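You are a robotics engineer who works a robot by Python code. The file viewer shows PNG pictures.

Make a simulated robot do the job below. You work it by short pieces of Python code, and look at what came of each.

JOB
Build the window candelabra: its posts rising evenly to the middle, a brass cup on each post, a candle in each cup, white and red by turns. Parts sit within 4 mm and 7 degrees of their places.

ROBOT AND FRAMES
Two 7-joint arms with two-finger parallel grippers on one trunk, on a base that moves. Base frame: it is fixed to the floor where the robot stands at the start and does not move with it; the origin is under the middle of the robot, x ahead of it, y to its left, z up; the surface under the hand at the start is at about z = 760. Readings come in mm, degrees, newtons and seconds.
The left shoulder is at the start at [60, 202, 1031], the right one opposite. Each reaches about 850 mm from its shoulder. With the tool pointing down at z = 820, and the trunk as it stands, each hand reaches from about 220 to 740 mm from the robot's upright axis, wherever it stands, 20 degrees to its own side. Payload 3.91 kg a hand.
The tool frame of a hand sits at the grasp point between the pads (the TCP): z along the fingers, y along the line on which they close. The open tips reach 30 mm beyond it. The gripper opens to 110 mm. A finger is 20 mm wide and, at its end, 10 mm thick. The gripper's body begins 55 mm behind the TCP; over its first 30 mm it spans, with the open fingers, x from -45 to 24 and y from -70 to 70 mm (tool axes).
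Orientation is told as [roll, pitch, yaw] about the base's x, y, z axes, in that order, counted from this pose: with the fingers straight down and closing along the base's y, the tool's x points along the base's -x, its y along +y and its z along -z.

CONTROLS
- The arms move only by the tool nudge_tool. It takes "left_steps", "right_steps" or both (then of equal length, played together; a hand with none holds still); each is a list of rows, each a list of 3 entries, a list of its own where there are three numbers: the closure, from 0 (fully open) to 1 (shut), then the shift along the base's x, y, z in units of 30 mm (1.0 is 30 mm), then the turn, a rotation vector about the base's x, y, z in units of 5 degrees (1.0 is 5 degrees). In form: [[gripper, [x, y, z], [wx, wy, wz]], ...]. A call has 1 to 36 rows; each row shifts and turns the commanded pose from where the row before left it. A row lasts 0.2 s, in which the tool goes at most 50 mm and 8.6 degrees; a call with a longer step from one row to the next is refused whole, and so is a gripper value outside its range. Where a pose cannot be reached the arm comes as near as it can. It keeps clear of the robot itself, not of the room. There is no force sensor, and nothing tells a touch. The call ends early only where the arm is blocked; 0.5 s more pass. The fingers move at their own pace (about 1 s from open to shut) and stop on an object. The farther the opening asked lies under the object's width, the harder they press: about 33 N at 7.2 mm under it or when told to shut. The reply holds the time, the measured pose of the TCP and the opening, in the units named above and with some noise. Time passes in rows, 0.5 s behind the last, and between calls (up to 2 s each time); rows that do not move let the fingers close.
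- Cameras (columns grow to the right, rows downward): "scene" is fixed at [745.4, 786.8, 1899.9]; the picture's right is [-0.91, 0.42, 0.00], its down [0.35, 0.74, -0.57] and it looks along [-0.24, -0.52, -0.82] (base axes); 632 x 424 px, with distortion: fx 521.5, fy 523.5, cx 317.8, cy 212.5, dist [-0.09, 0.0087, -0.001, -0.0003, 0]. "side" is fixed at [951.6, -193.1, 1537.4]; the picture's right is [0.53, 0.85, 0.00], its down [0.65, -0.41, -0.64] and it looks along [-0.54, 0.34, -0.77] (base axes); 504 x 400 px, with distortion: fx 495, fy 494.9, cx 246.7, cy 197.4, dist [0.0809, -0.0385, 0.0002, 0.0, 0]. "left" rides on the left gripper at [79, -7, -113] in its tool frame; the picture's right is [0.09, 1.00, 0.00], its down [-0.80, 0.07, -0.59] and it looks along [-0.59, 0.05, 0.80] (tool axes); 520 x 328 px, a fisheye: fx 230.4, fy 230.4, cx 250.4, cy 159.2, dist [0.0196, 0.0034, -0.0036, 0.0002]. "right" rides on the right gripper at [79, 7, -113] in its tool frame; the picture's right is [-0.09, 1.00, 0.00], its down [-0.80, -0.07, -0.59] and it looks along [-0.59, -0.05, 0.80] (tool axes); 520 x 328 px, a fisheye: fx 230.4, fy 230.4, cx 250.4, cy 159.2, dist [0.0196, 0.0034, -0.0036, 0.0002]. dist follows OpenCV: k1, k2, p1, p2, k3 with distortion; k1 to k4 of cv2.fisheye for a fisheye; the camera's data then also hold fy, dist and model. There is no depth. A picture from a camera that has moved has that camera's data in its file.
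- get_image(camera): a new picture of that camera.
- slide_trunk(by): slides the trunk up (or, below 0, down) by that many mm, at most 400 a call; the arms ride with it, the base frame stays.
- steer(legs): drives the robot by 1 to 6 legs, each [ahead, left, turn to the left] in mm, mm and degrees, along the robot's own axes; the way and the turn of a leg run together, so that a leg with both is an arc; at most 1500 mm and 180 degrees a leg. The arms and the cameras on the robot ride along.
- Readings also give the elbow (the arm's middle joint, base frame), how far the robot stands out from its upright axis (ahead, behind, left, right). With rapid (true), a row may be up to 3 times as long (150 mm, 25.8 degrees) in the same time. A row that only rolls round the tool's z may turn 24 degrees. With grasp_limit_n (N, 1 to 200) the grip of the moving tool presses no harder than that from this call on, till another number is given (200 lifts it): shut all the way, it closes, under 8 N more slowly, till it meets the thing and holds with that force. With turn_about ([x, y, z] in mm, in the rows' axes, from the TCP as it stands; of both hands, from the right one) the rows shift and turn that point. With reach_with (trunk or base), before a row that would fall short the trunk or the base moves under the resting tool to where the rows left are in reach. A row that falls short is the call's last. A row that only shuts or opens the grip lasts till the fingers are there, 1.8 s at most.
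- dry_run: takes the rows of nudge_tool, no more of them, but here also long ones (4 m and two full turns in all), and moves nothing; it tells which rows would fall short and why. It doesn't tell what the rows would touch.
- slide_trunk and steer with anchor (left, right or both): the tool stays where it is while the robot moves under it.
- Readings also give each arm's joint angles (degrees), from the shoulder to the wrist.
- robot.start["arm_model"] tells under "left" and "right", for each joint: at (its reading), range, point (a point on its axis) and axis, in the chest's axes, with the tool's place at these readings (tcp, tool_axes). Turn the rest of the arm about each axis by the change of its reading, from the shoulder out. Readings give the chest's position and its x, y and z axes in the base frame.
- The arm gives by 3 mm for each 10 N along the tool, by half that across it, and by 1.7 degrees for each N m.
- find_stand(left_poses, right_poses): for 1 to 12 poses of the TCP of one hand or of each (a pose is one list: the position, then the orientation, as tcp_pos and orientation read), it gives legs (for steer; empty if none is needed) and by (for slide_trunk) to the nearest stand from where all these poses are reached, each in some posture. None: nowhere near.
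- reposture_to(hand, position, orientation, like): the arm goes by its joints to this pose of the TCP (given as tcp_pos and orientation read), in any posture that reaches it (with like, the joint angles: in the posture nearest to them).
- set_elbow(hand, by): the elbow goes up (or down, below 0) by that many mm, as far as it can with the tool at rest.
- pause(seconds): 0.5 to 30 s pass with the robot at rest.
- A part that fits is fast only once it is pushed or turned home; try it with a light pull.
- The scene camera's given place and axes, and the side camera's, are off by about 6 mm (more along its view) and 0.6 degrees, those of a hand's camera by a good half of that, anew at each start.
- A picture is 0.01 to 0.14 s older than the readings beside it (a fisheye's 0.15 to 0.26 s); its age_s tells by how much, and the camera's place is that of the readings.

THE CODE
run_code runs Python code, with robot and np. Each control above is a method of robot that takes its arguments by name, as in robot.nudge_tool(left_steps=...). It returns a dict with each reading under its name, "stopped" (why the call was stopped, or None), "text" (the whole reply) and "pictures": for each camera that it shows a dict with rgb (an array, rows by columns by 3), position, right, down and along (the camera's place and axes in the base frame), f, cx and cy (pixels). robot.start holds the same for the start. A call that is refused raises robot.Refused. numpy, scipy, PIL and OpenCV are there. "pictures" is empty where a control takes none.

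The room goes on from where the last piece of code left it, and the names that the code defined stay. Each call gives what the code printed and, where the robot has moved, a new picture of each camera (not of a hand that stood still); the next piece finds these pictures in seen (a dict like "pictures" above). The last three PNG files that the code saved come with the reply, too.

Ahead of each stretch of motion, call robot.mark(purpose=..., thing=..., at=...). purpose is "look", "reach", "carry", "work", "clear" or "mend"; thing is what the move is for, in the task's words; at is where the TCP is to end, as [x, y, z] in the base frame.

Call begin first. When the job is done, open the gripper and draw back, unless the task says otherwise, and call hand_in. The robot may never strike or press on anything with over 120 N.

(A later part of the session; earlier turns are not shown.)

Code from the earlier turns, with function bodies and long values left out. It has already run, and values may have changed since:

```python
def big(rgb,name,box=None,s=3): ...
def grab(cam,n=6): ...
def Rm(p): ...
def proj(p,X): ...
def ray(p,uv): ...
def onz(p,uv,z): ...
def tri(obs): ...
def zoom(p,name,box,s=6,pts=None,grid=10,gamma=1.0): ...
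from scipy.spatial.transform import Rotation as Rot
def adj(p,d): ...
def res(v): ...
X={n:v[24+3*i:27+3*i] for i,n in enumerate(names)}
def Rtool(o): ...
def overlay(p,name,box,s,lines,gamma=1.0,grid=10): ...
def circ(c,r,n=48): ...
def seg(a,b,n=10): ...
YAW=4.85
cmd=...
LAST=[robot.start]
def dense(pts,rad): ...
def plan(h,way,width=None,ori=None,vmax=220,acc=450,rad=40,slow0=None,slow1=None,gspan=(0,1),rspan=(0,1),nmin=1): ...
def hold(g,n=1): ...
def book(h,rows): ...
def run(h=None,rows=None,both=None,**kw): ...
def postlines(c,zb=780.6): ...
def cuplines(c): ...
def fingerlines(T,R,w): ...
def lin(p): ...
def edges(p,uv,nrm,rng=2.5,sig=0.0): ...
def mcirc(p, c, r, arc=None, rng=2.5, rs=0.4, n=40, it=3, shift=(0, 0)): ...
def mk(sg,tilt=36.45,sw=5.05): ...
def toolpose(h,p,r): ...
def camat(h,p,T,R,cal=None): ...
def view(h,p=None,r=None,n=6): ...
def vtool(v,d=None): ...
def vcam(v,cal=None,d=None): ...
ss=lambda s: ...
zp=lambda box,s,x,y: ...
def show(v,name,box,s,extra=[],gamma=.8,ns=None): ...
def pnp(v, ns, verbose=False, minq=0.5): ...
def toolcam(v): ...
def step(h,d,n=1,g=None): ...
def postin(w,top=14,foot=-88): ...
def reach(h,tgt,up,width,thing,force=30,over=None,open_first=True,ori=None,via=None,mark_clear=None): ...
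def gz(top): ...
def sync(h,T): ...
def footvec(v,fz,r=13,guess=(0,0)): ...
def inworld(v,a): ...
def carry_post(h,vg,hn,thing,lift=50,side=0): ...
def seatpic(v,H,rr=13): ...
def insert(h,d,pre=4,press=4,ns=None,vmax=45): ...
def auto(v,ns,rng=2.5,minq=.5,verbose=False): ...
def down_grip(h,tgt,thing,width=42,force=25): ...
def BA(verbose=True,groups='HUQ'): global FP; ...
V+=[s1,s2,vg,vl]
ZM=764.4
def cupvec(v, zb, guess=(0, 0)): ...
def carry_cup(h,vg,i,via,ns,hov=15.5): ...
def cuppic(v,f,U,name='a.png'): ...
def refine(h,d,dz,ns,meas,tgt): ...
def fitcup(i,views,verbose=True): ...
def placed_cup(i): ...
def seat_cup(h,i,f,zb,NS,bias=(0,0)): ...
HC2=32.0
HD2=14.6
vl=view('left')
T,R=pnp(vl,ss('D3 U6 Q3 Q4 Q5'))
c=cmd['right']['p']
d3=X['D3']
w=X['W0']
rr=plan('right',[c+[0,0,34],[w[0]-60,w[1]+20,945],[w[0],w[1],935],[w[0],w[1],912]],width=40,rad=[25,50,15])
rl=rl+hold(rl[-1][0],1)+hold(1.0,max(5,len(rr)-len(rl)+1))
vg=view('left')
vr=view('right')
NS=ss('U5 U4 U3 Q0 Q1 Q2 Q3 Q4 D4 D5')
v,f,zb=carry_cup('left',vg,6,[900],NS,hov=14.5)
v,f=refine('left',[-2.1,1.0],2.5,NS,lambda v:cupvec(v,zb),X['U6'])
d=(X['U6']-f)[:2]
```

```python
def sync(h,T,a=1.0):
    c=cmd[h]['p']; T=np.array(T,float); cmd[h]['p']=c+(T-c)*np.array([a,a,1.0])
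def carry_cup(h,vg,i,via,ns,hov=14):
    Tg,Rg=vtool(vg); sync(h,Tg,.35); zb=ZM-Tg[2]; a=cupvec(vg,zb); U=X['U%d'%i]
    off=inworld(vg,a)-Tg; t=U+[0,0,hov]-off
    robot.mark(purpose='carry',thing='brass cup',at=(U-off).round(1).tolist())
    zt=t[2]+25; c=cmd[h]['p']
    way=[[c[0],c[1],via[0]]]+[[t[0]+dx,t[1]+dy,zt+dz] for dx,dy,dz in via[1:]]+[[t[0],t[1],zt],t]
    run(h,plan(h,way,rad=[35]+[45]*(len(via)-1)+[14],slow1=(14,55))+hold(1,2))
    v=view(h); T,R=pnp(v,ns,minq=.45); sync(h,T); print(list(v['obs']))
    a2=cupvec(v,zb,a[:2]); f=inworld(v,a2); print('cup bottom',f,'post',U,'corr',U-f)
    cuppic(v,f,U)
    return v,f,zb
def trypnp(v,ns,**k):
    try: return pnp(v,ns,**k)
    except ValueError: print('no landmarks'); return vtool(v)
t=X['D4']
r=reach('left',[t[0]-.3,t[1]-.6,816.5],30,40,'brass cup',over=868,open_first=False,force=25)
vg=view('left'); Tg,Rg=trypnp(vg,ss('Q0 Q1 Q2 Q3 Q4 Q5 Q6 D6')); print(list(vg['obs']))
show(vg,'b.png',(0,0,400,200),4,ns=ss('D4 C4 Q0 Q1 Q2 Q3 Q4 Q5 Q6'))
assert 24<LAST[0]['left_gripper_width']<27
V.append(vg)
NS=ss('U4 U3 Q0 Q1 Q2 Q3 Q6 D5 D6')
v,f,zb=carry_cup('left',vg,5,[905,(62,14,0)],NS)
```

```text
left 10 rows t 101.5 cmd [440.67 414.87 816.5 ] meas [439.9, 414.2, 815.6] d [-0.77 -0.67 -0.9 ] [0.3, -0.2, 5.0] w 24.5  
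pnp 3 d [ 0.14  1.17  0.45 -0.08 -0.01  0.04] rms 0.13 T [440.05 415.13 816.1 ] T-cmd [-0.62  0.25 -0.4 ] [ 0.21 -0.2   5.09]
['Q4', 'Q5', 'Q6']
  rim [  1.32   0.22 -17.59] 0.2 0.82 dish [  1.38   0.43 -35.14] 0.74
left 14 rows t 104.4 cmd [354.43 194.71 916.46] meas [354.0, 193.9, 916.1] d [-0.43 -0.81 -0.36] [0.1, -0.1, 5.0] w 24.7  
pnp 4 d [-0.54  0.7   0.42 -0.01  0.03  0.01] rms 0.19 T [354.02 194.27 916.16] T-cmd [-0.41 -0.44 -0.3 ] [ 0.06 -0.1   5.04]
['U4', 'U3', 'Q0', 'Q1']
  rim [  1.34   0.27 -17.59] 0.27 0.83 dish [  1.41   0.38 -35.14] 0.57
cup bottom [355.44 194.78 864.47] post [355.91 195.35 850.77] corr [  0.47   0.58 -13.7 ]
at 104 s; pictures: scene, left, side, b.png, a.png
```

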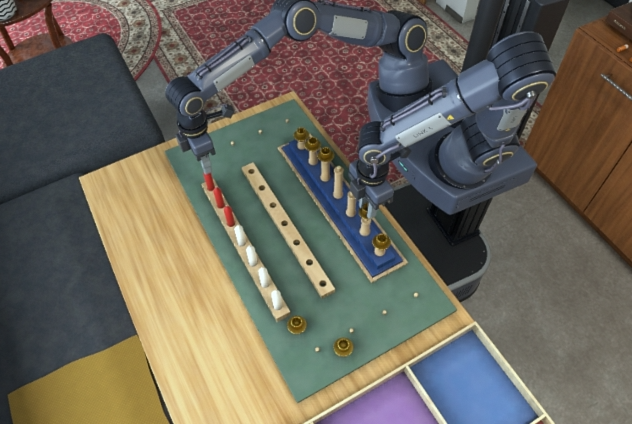

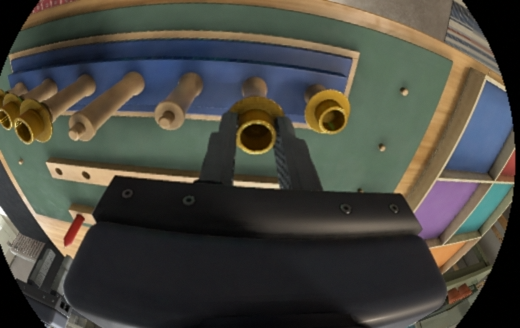

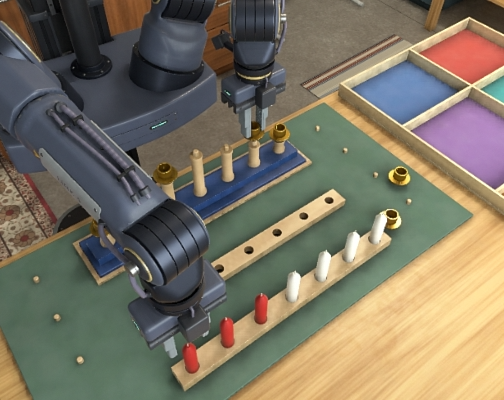

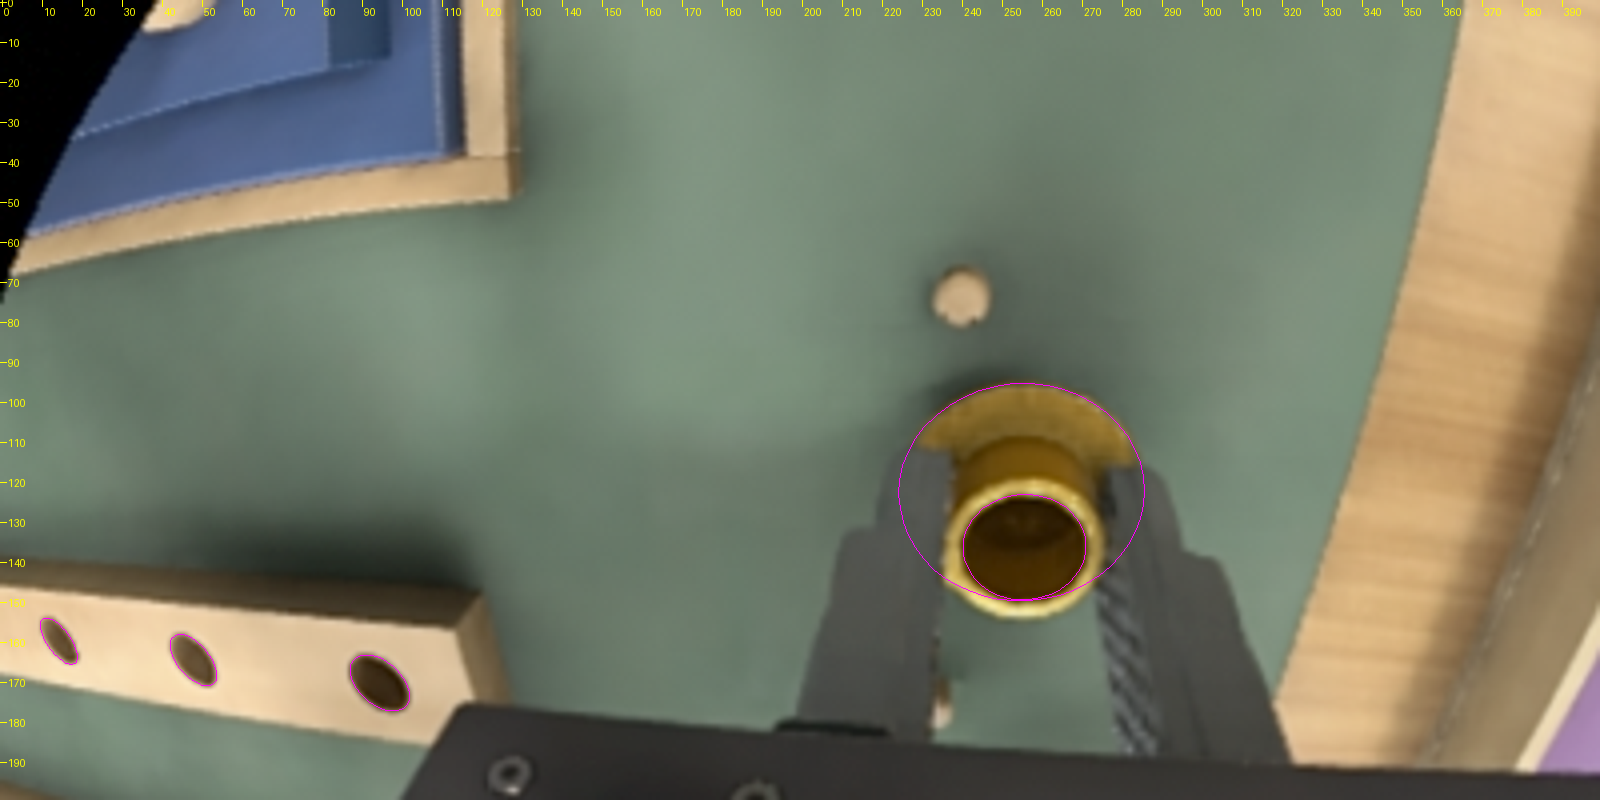

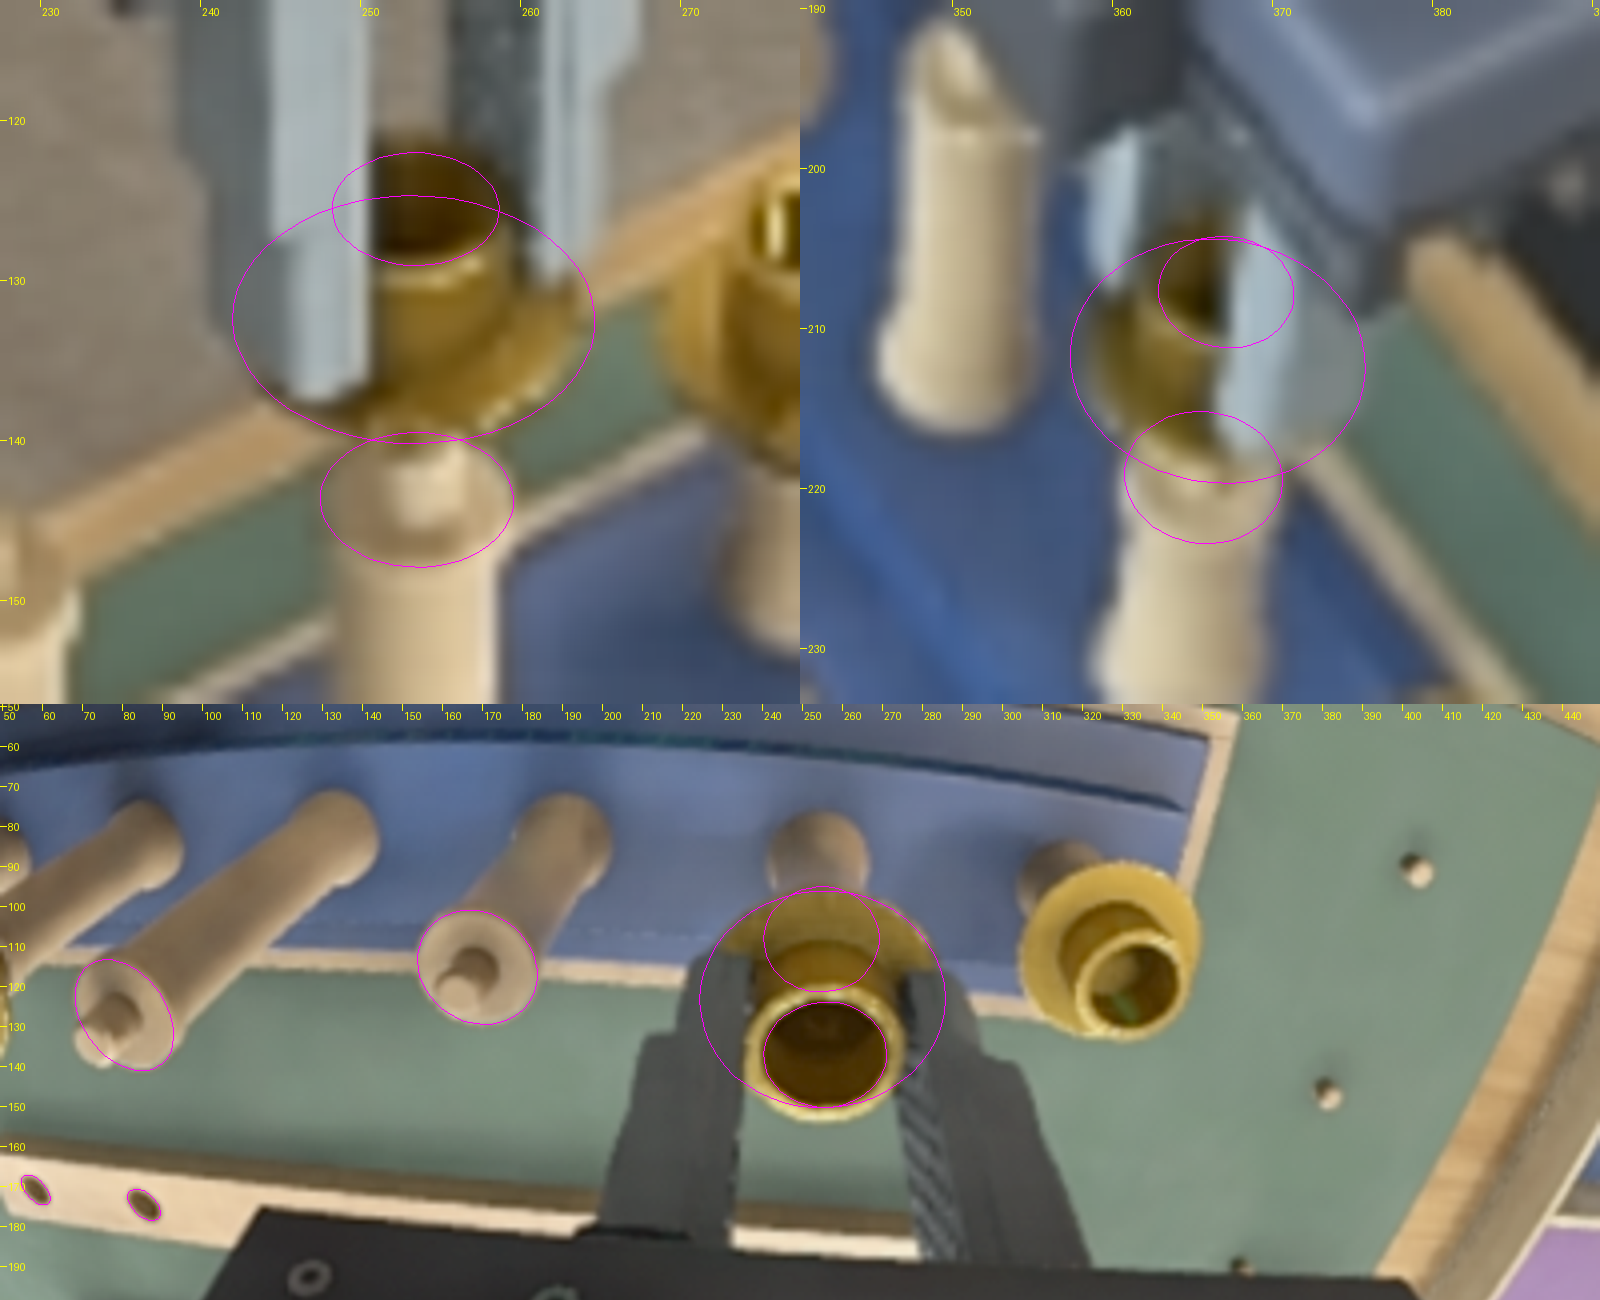

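```python
V.append(v)
d=(X['U5']-f)[:2]
v3=seat_cup('left',5,f,zb,NS,bias=-.35*d)
t=X['D5']
r=reach('left',[t[0],t[1]-.6,816.5],30,40,'brass cup',over=868,open_first=False,force=25,via=[[420,270,925]])
vg=view('left'); Tg,Rg=trypnp(vg,ss('Q0 Q1 Q2 Q3 Q4 Q5 Q6 D6')); print(list(vg['obs']))
show(vg,'b.png',(0,0,400,200),4,ns=ss('D5 C5 Q0 Q1 Q2 Q3 Q4 Q5 Q6 D6'))
assert 24<LAST[0]['left_gripper_width']<27
V.append(vg)
NS=ss('U3 Q0 Q1 Q2 Q3 Q5 Q6 D6')
v,f,zb=carry_cup('left',vg,4,[915,(70,20,0)],NS)
```

```text
left 5 rows t 105.9 cmd [354.33 194.65 900.67] meas [353.3, 193.8, 901.2] d [-1.03 -0.85  0.53] [0.1, -0.1, 5.0] w 24.7  
pnp 4 d [ 0.24  1.22 -0.34 -0.01  0.03 -0.02] rms 0.15 T [354.17 194.92 900.32] T-cmd [-0.16  0.27 -0.35] [ 0.08 -0.12  5.01]
TCP - expected seat [-0.16  0.27 -0.85]
  rim [  1.34   0.27 -17.59] 0.18 0.83 dish [  1.49   0.37 -35.14] 0.56
left 1 rows t 106.6 cmd [354.33 194.65 900.67] meas [354.2, 194.8, 901.3] d [-0.13  0.15  0.63] [0.0, -0.2, 5.0] w 39.7  
pnp 4 d [-0.19  0.13  0.23 -0.03  0.01 -0.01] rms 0.13 T [354.82 195.4  901.54] T-cmd [0.5  0.75 0.87] [ 0.   -0.21  4.98]
S5 [355.58 195.25 882.4 ] vs post [-0.33 -0.1  31.63] 2 [array([-0.5, -0.3]), array([ 0.2, -0.1])]
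left 13 rows t 110.6 cmd [534.3  435.55 816.5 ] meas [534.9, 434.3, 816.5] d [ 0.6  -1.25  0.  ] [-0.2, -0.3, 5.0] w 24.6  
pnp 2 d [-0.01  0.25  0.   -0.01 -0.    0.  ] rms 0.03 T [535.55 434.9  816.03] T-cmd [ 1.25 -0.64 -0.47] [-0.25 -0.35  4.97]
['Q5', 'Q6']
  rim [ -0.15   0.22 -17.52] 0.31 0.82 dish [ -0.02   0.43 -35.07] 0.71
left 16 rows t 113.9 cmd [361.03 129.63 940.5 ] meas [359.3, 127.6, 940.3] d [-1.73 -2.03 -0.2 ] [0.1, 0.0, 5.0] w 24.6  
pnp 6 d [-0.05 -0.54  0.18 -0.03  0.03 -0.02] rms 0.04 T [359.86 127.89 940.75] T-cmd [-1.17 -1.74  0.25] [-0.01  0.    5.02]
['U3', 'Q0', 'Q1', 'Q2', 'Q3', 'Q6']
  rim [ -0.07   0.25 -17.52] 0.28 0.77 dish [  0.05   0.36 -35.07] 0.63
cup bottom [359.82 128.18 889.12] post [361.25 129.75 874.87] corr [  1.42   1.57 -14.25]
at 114 s; pictures: scene, left, side, c.png, b.png, a.png
```

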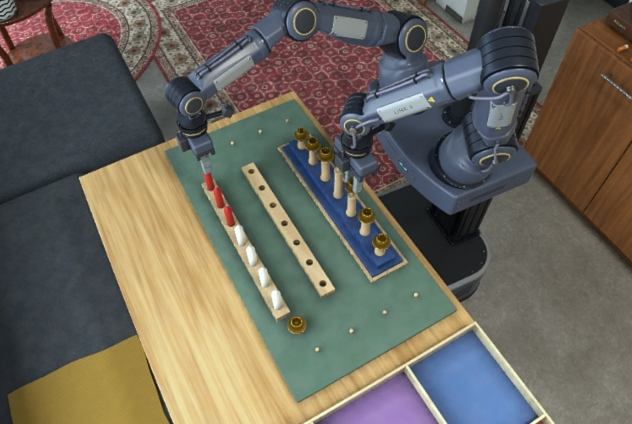

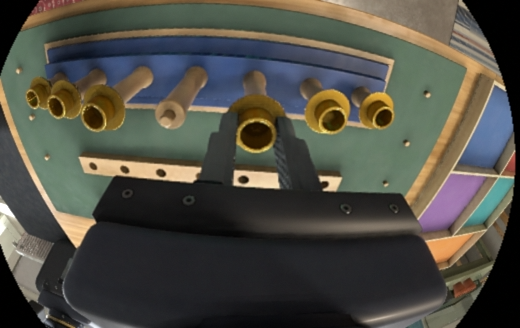

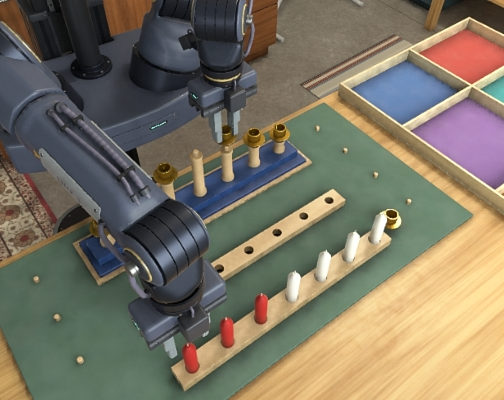

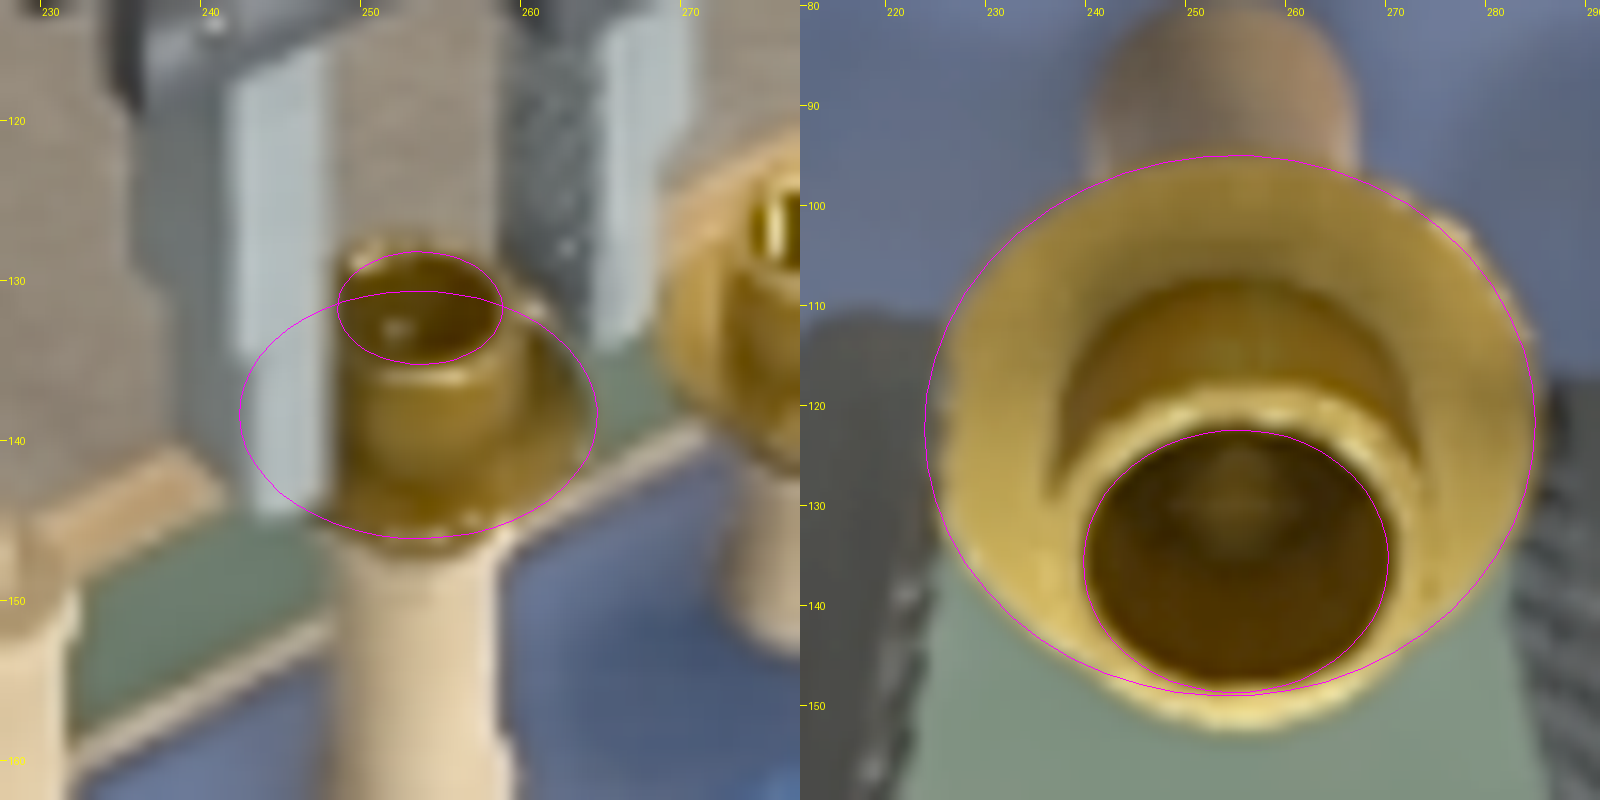

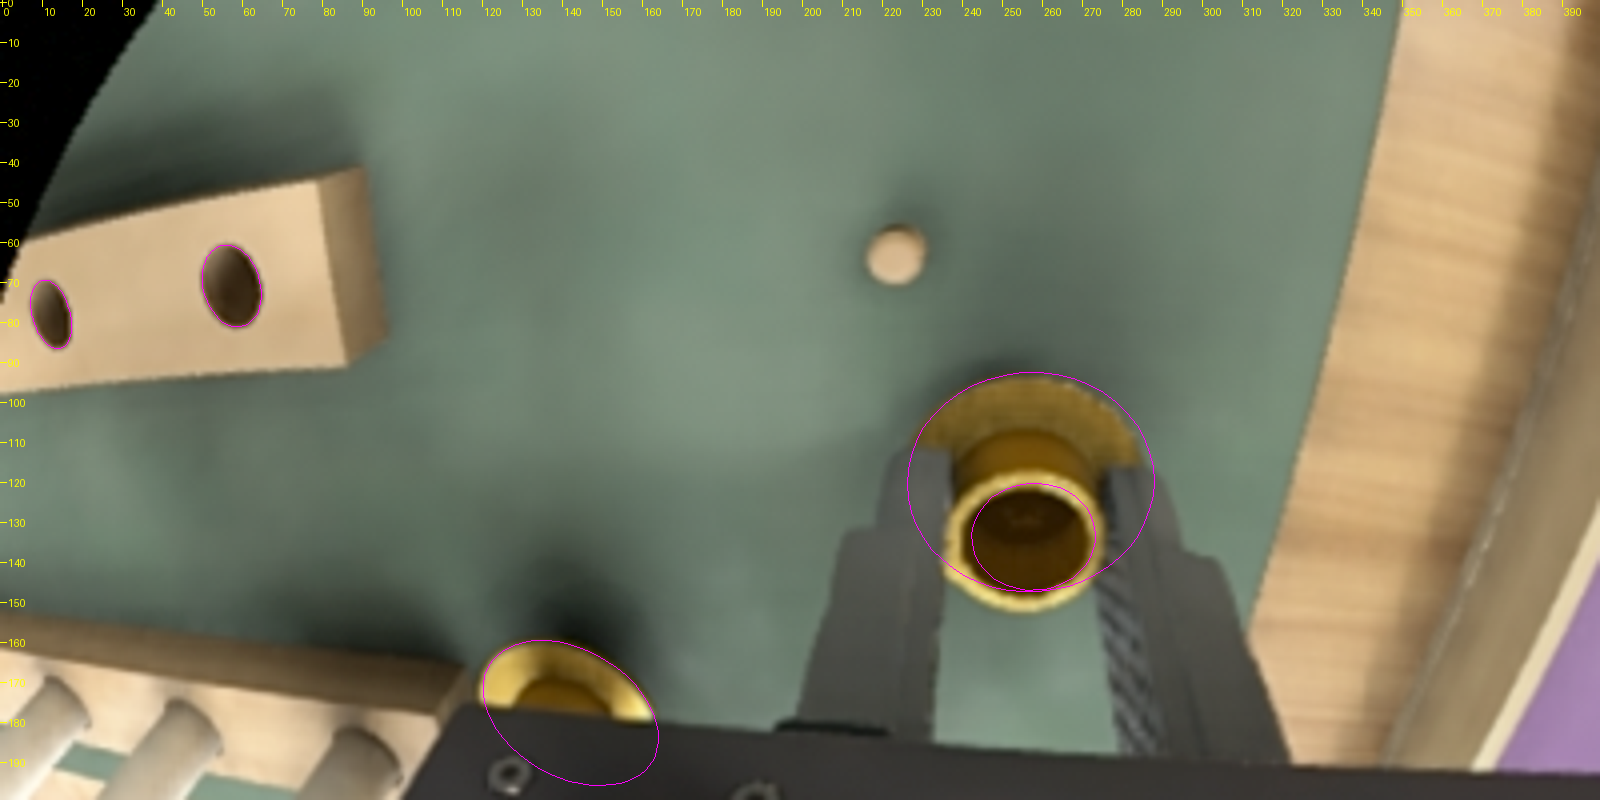

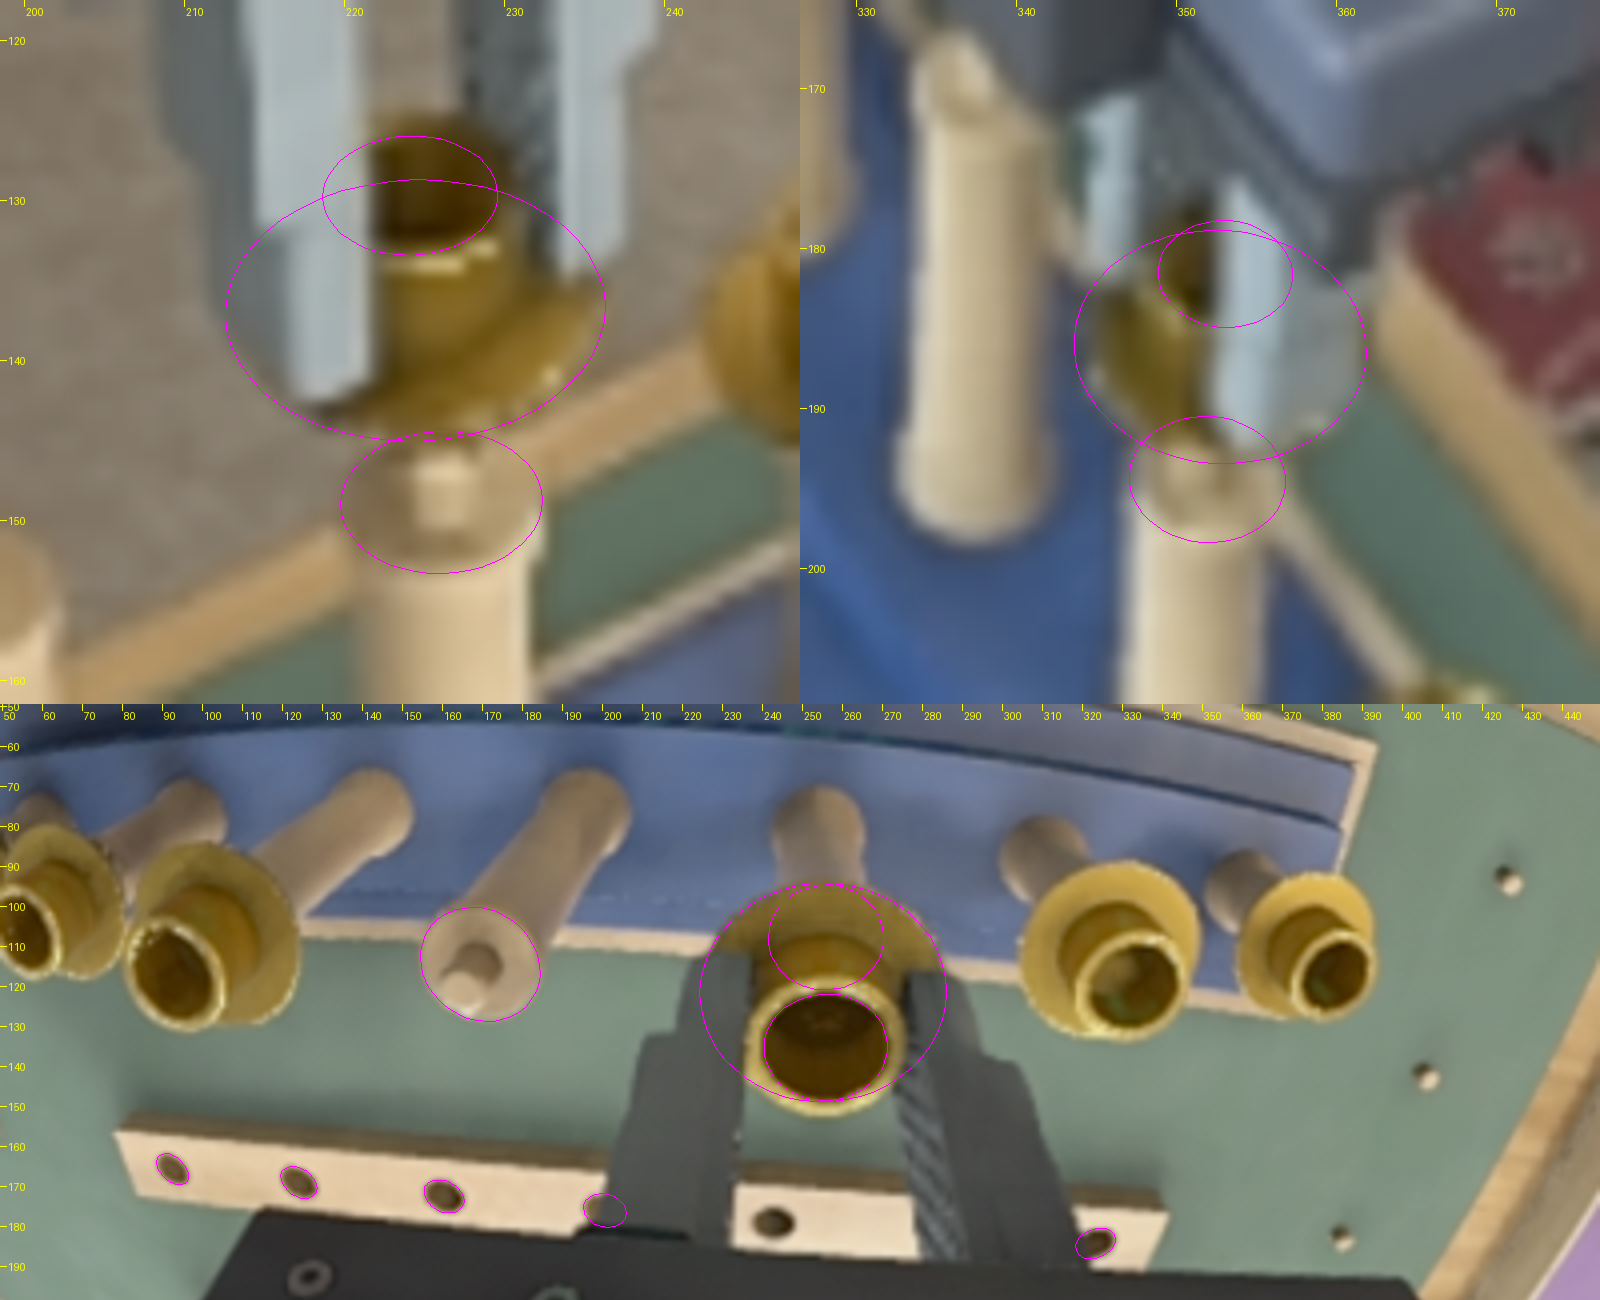

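```python
V.append(v)
d=(X['U4']-f)[:2]
v3=seat_cup('left',4,f,zb,ss('U3 Q0 Q1 Q2 Q6'),bias=-.28*d)
t=X['D6']
r=reach('left',[t[0]-.5,t[1]-.2,817],32,39,'brass cup',over=895,open_first=False,force=25,via=[[440,215,950]],ori=[0,0,-25])
vg=view('left'); Tg,Rg=trypnp(vg,ss('Q0 Q1 Q2 Q3 Q4 Q5 Q6')); print(list(vg['obs']))
show(vg,'b.png',(0,0,400,200),4,ns=ss('D6 C6 Q0 Q1 Q2 Q3 Q4 Q5 Q6'))
```

```text
left 5 rows t 115.2 cmd [360.89 129.02 924.7 ] meas [360.4, 128.4, 923.6] d [-0.49 -0.62 -1.1 ] [0.1, 0.0, 5.0] w 24.6  
pnp 4 d [-0.15  1.29 -0.13 -0.02 -0.03 -0.  ] rms 0.07 T [361.17 129.21 924.  ] T-cmd [ 0.28  0.2  -0.7 ] [ 0.05 -0.07  5.02]
TCP - expected seat [ 0.28  0.2  -1.2 ]
  rim [ -0.06   0.26 -17.52] 0.29 0.77 dish [ -0.04   0.49 -35.07] 0.64
left 1 rows t 116.0 cmd [360.89 129.02 924.7 ] meas [361.1, 129.8, 924.7] d [0.21 0.78 0.  ] [0.0, -0.1, 5.0] w 39.6  
pnp 4 d [-0.2   0.35  0.07 -0.03 -0.03  0.02] rms 0.06 T [361.71 129.6  925.1 ] T-cmd [0.82 0.58 0.4 ] [-0.04 -0.15  4.97]
S4 [361.93 129.22 908.43] vs post [ 0.68 -0.53 33.57] 2 [array([-0.5, -0.3]), array([ 0.2, -0.1])]
left 14 rows t 120.5 cmd [607.02 343.45 817.  ] meas [607.2, 342.7, 814.5] d [ 0.18 -0.75 -2.5 ] [-0.1, -0.1, -25.2] w 24.8  
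pnp 4 d [ 1.13  0.05 -0.22  0.02 -0.    0.04] rms 0.05 T [608.49 342.89 814.32] T-cmd [ 1.47 -0.56 -2.68] [ -0.07  -0.07 -25.16]
['Q3', 'Q4', 'Q5', 'Q6']
at 121 s; pictures: scene, left, side, c.png, b.png
```

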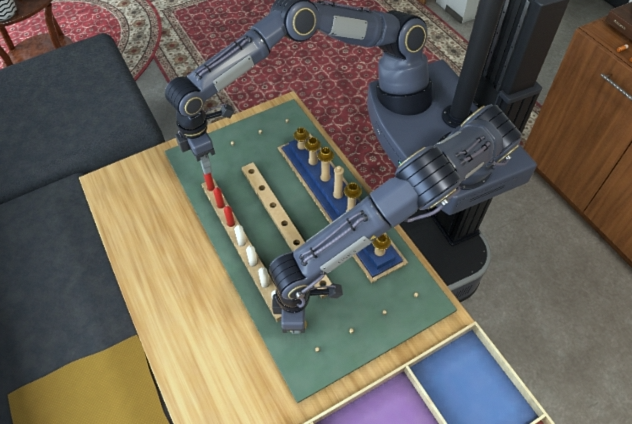

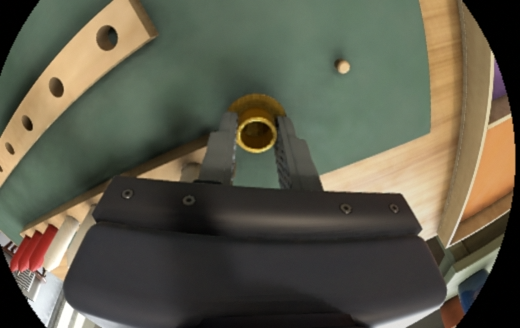

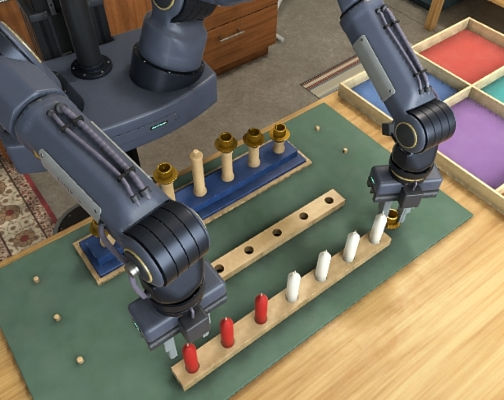

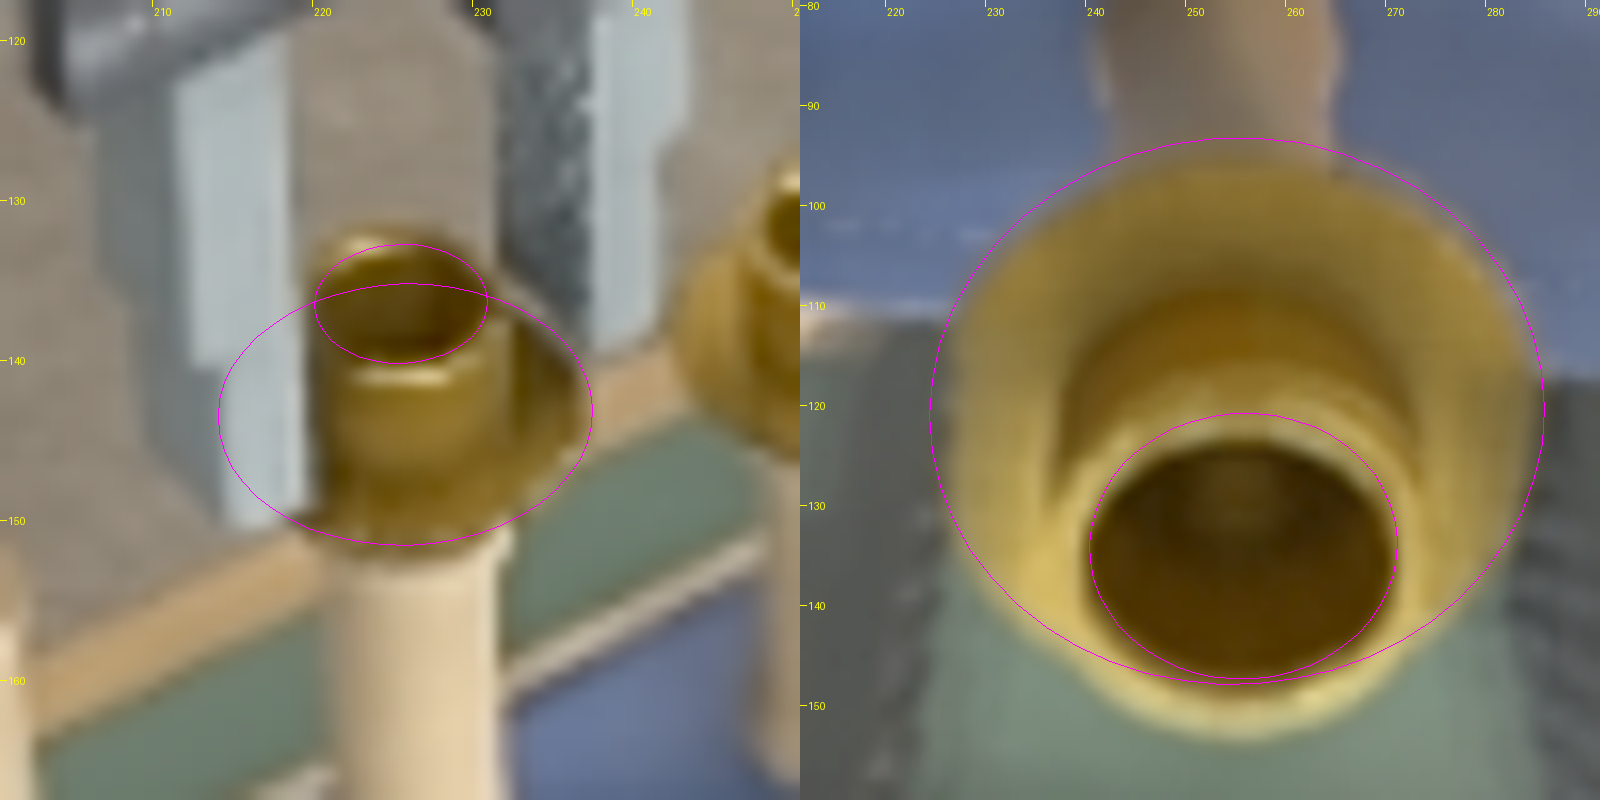

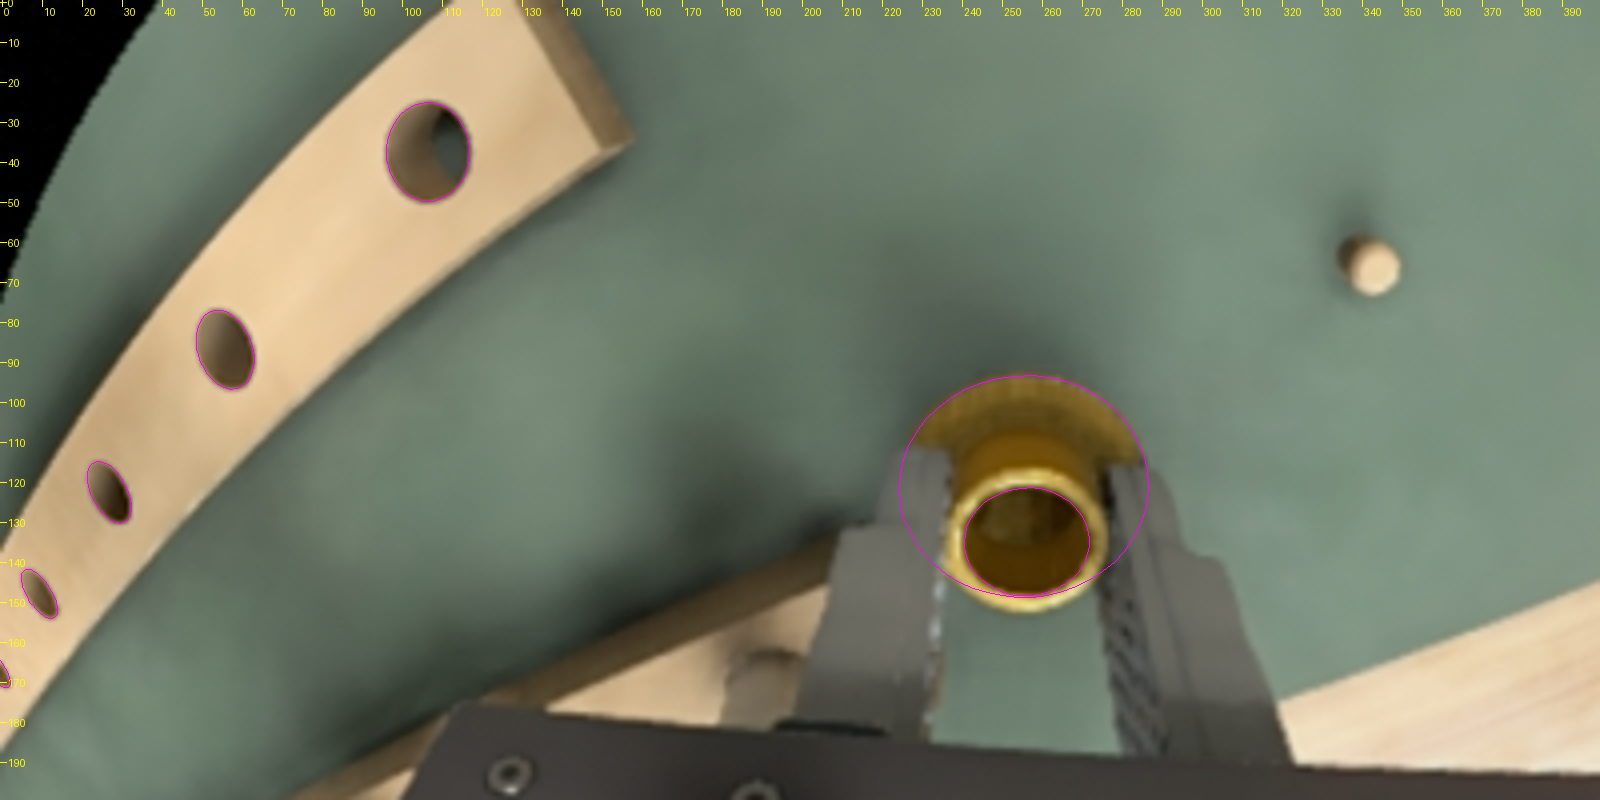

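```python
def carry_cup(h,vg,i,via,ns,hov=14,ori=None):
    Tg,Rg=vtool(vg); sync(h,Tg,.35); zb=ZM-Tg[2]; a=cupvec(vg,zb); U=X['U%d'%i]
    off=Rot.from_euler('z',YAW,degrees=True).apply(a); t=U+[0,0,hov]-off
    robot.mark(purpose='carry',thing='brass cup',at=(U-off).round(1).tolist())
    zt=t[2]+25; c=cmd[h]['p']
    way=[[c[0],c[1],via[0]]]+[[t[0]+dx,t[1]+dy,zt+dz] for dx,dy,dz in via[1:]]+[[t[0],t[1],zt],t]
    run(h,plan(h,way,rad=[35]+[45]*(len(via)-1)+[14],slow1=(14,55),ori=ori,rspan=(.2,.8))+hold(1,2))
    v=view(h); T,R=pnp(v,ns,minq=.45); sync(h,T); print(list(v['obs']))
    a2=cupvec(v,zb,a[:2]); f=inworld(v,a2); print('cup bottom',f,'post',U,'corr',U-f)
    cuppic(v,f,U)
    return v,f,zb
assert 24<LAST[0]['left_gripper_width']<27
V.append(vg); sv=view('side',n=10)
NS=ss('Q0 Q1 Q2 Q4 Q5 Q6')
v,f,zb=carry_cup('left',vg,3,[930,(70,35,0)],NS,ori=[0,0,YAW])
fitcup(4,[v,sv]); fitcup(5,[v,sv]); fitcup(2,[v,sv])
L=[]
for i in (2,4,5,6):
    U=X['U%d'%i]; L+=[circ(U+[0,0,HD2],22),circ(U+[0,0,HC2],10)]
overlay(vcam(sv),'b.png',(145,110,305,200),10,L,gamma=.7)
overlay(vcam(v),'c.png',(120,60,400,190),5,L,gamma=.7)
```

```text
rim [ -1.35   0.22 -15.81] 0.35 0.79 dish [ -0.95   0.31 -33.36] 0.7
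left 17 rows t 124.2 cmd [367.84  63.49 962.74] meas [365.9, 64.6, 964.9] d [-1.94  1.11  2.16] [0.1, -0.2, 4.8] w 24.7  
pnp 4 d [ 0.56 -0.52 -0.41 -0.03 -0.01  0.  ] rms 0.04 T [367.39  64.02 964.22] T-cmd [-0.45  0.53  1.47] [ 0.05 -0.17  4.81]
['Q0', 'Q1', 'Q5', 'Q6']
  rim [ -1.23   0.17 -15.81] 0.25 0.75 dish [ -0.53   0.03 -33.36] 0.62
cup bottom [366.65  64.1  914.29] post [366.67  63.66 898.82] corr [  0.02  -0.45 -15.47]
E4 [361.   129.59 889.54] vs post [-0.25 -0.16 14.68] 2 [array([-0.5, -0.2]), array([ 0.2, -0.2])]
S4 [360.9  129.99 906.49] vs post [-0.35  0.24 31.62] 2 [array([-0.2, -0.1]), array([ 0.1, -0. ])]
E5 [355.76 195.04 865.59] vs post [-0.15 -0.31 14.82] 2 [array([-0.3, -0.1]), array([ 0.1, -0.1])]
S5 [355.56 195.16 882.83] vs post [-0.36 -0.19 32.06] 2 [array([-0., -0.]), array([ 0., -0.])]
S2 [372.06  -1.26 906.23] vs post [-0.    0.73 31.25] 2 [array([-0.1, -0.1]), array([ 0.1, -0. ])]
at 124 s; pictures: scene, left, side, a.png, b.png, c.png
```

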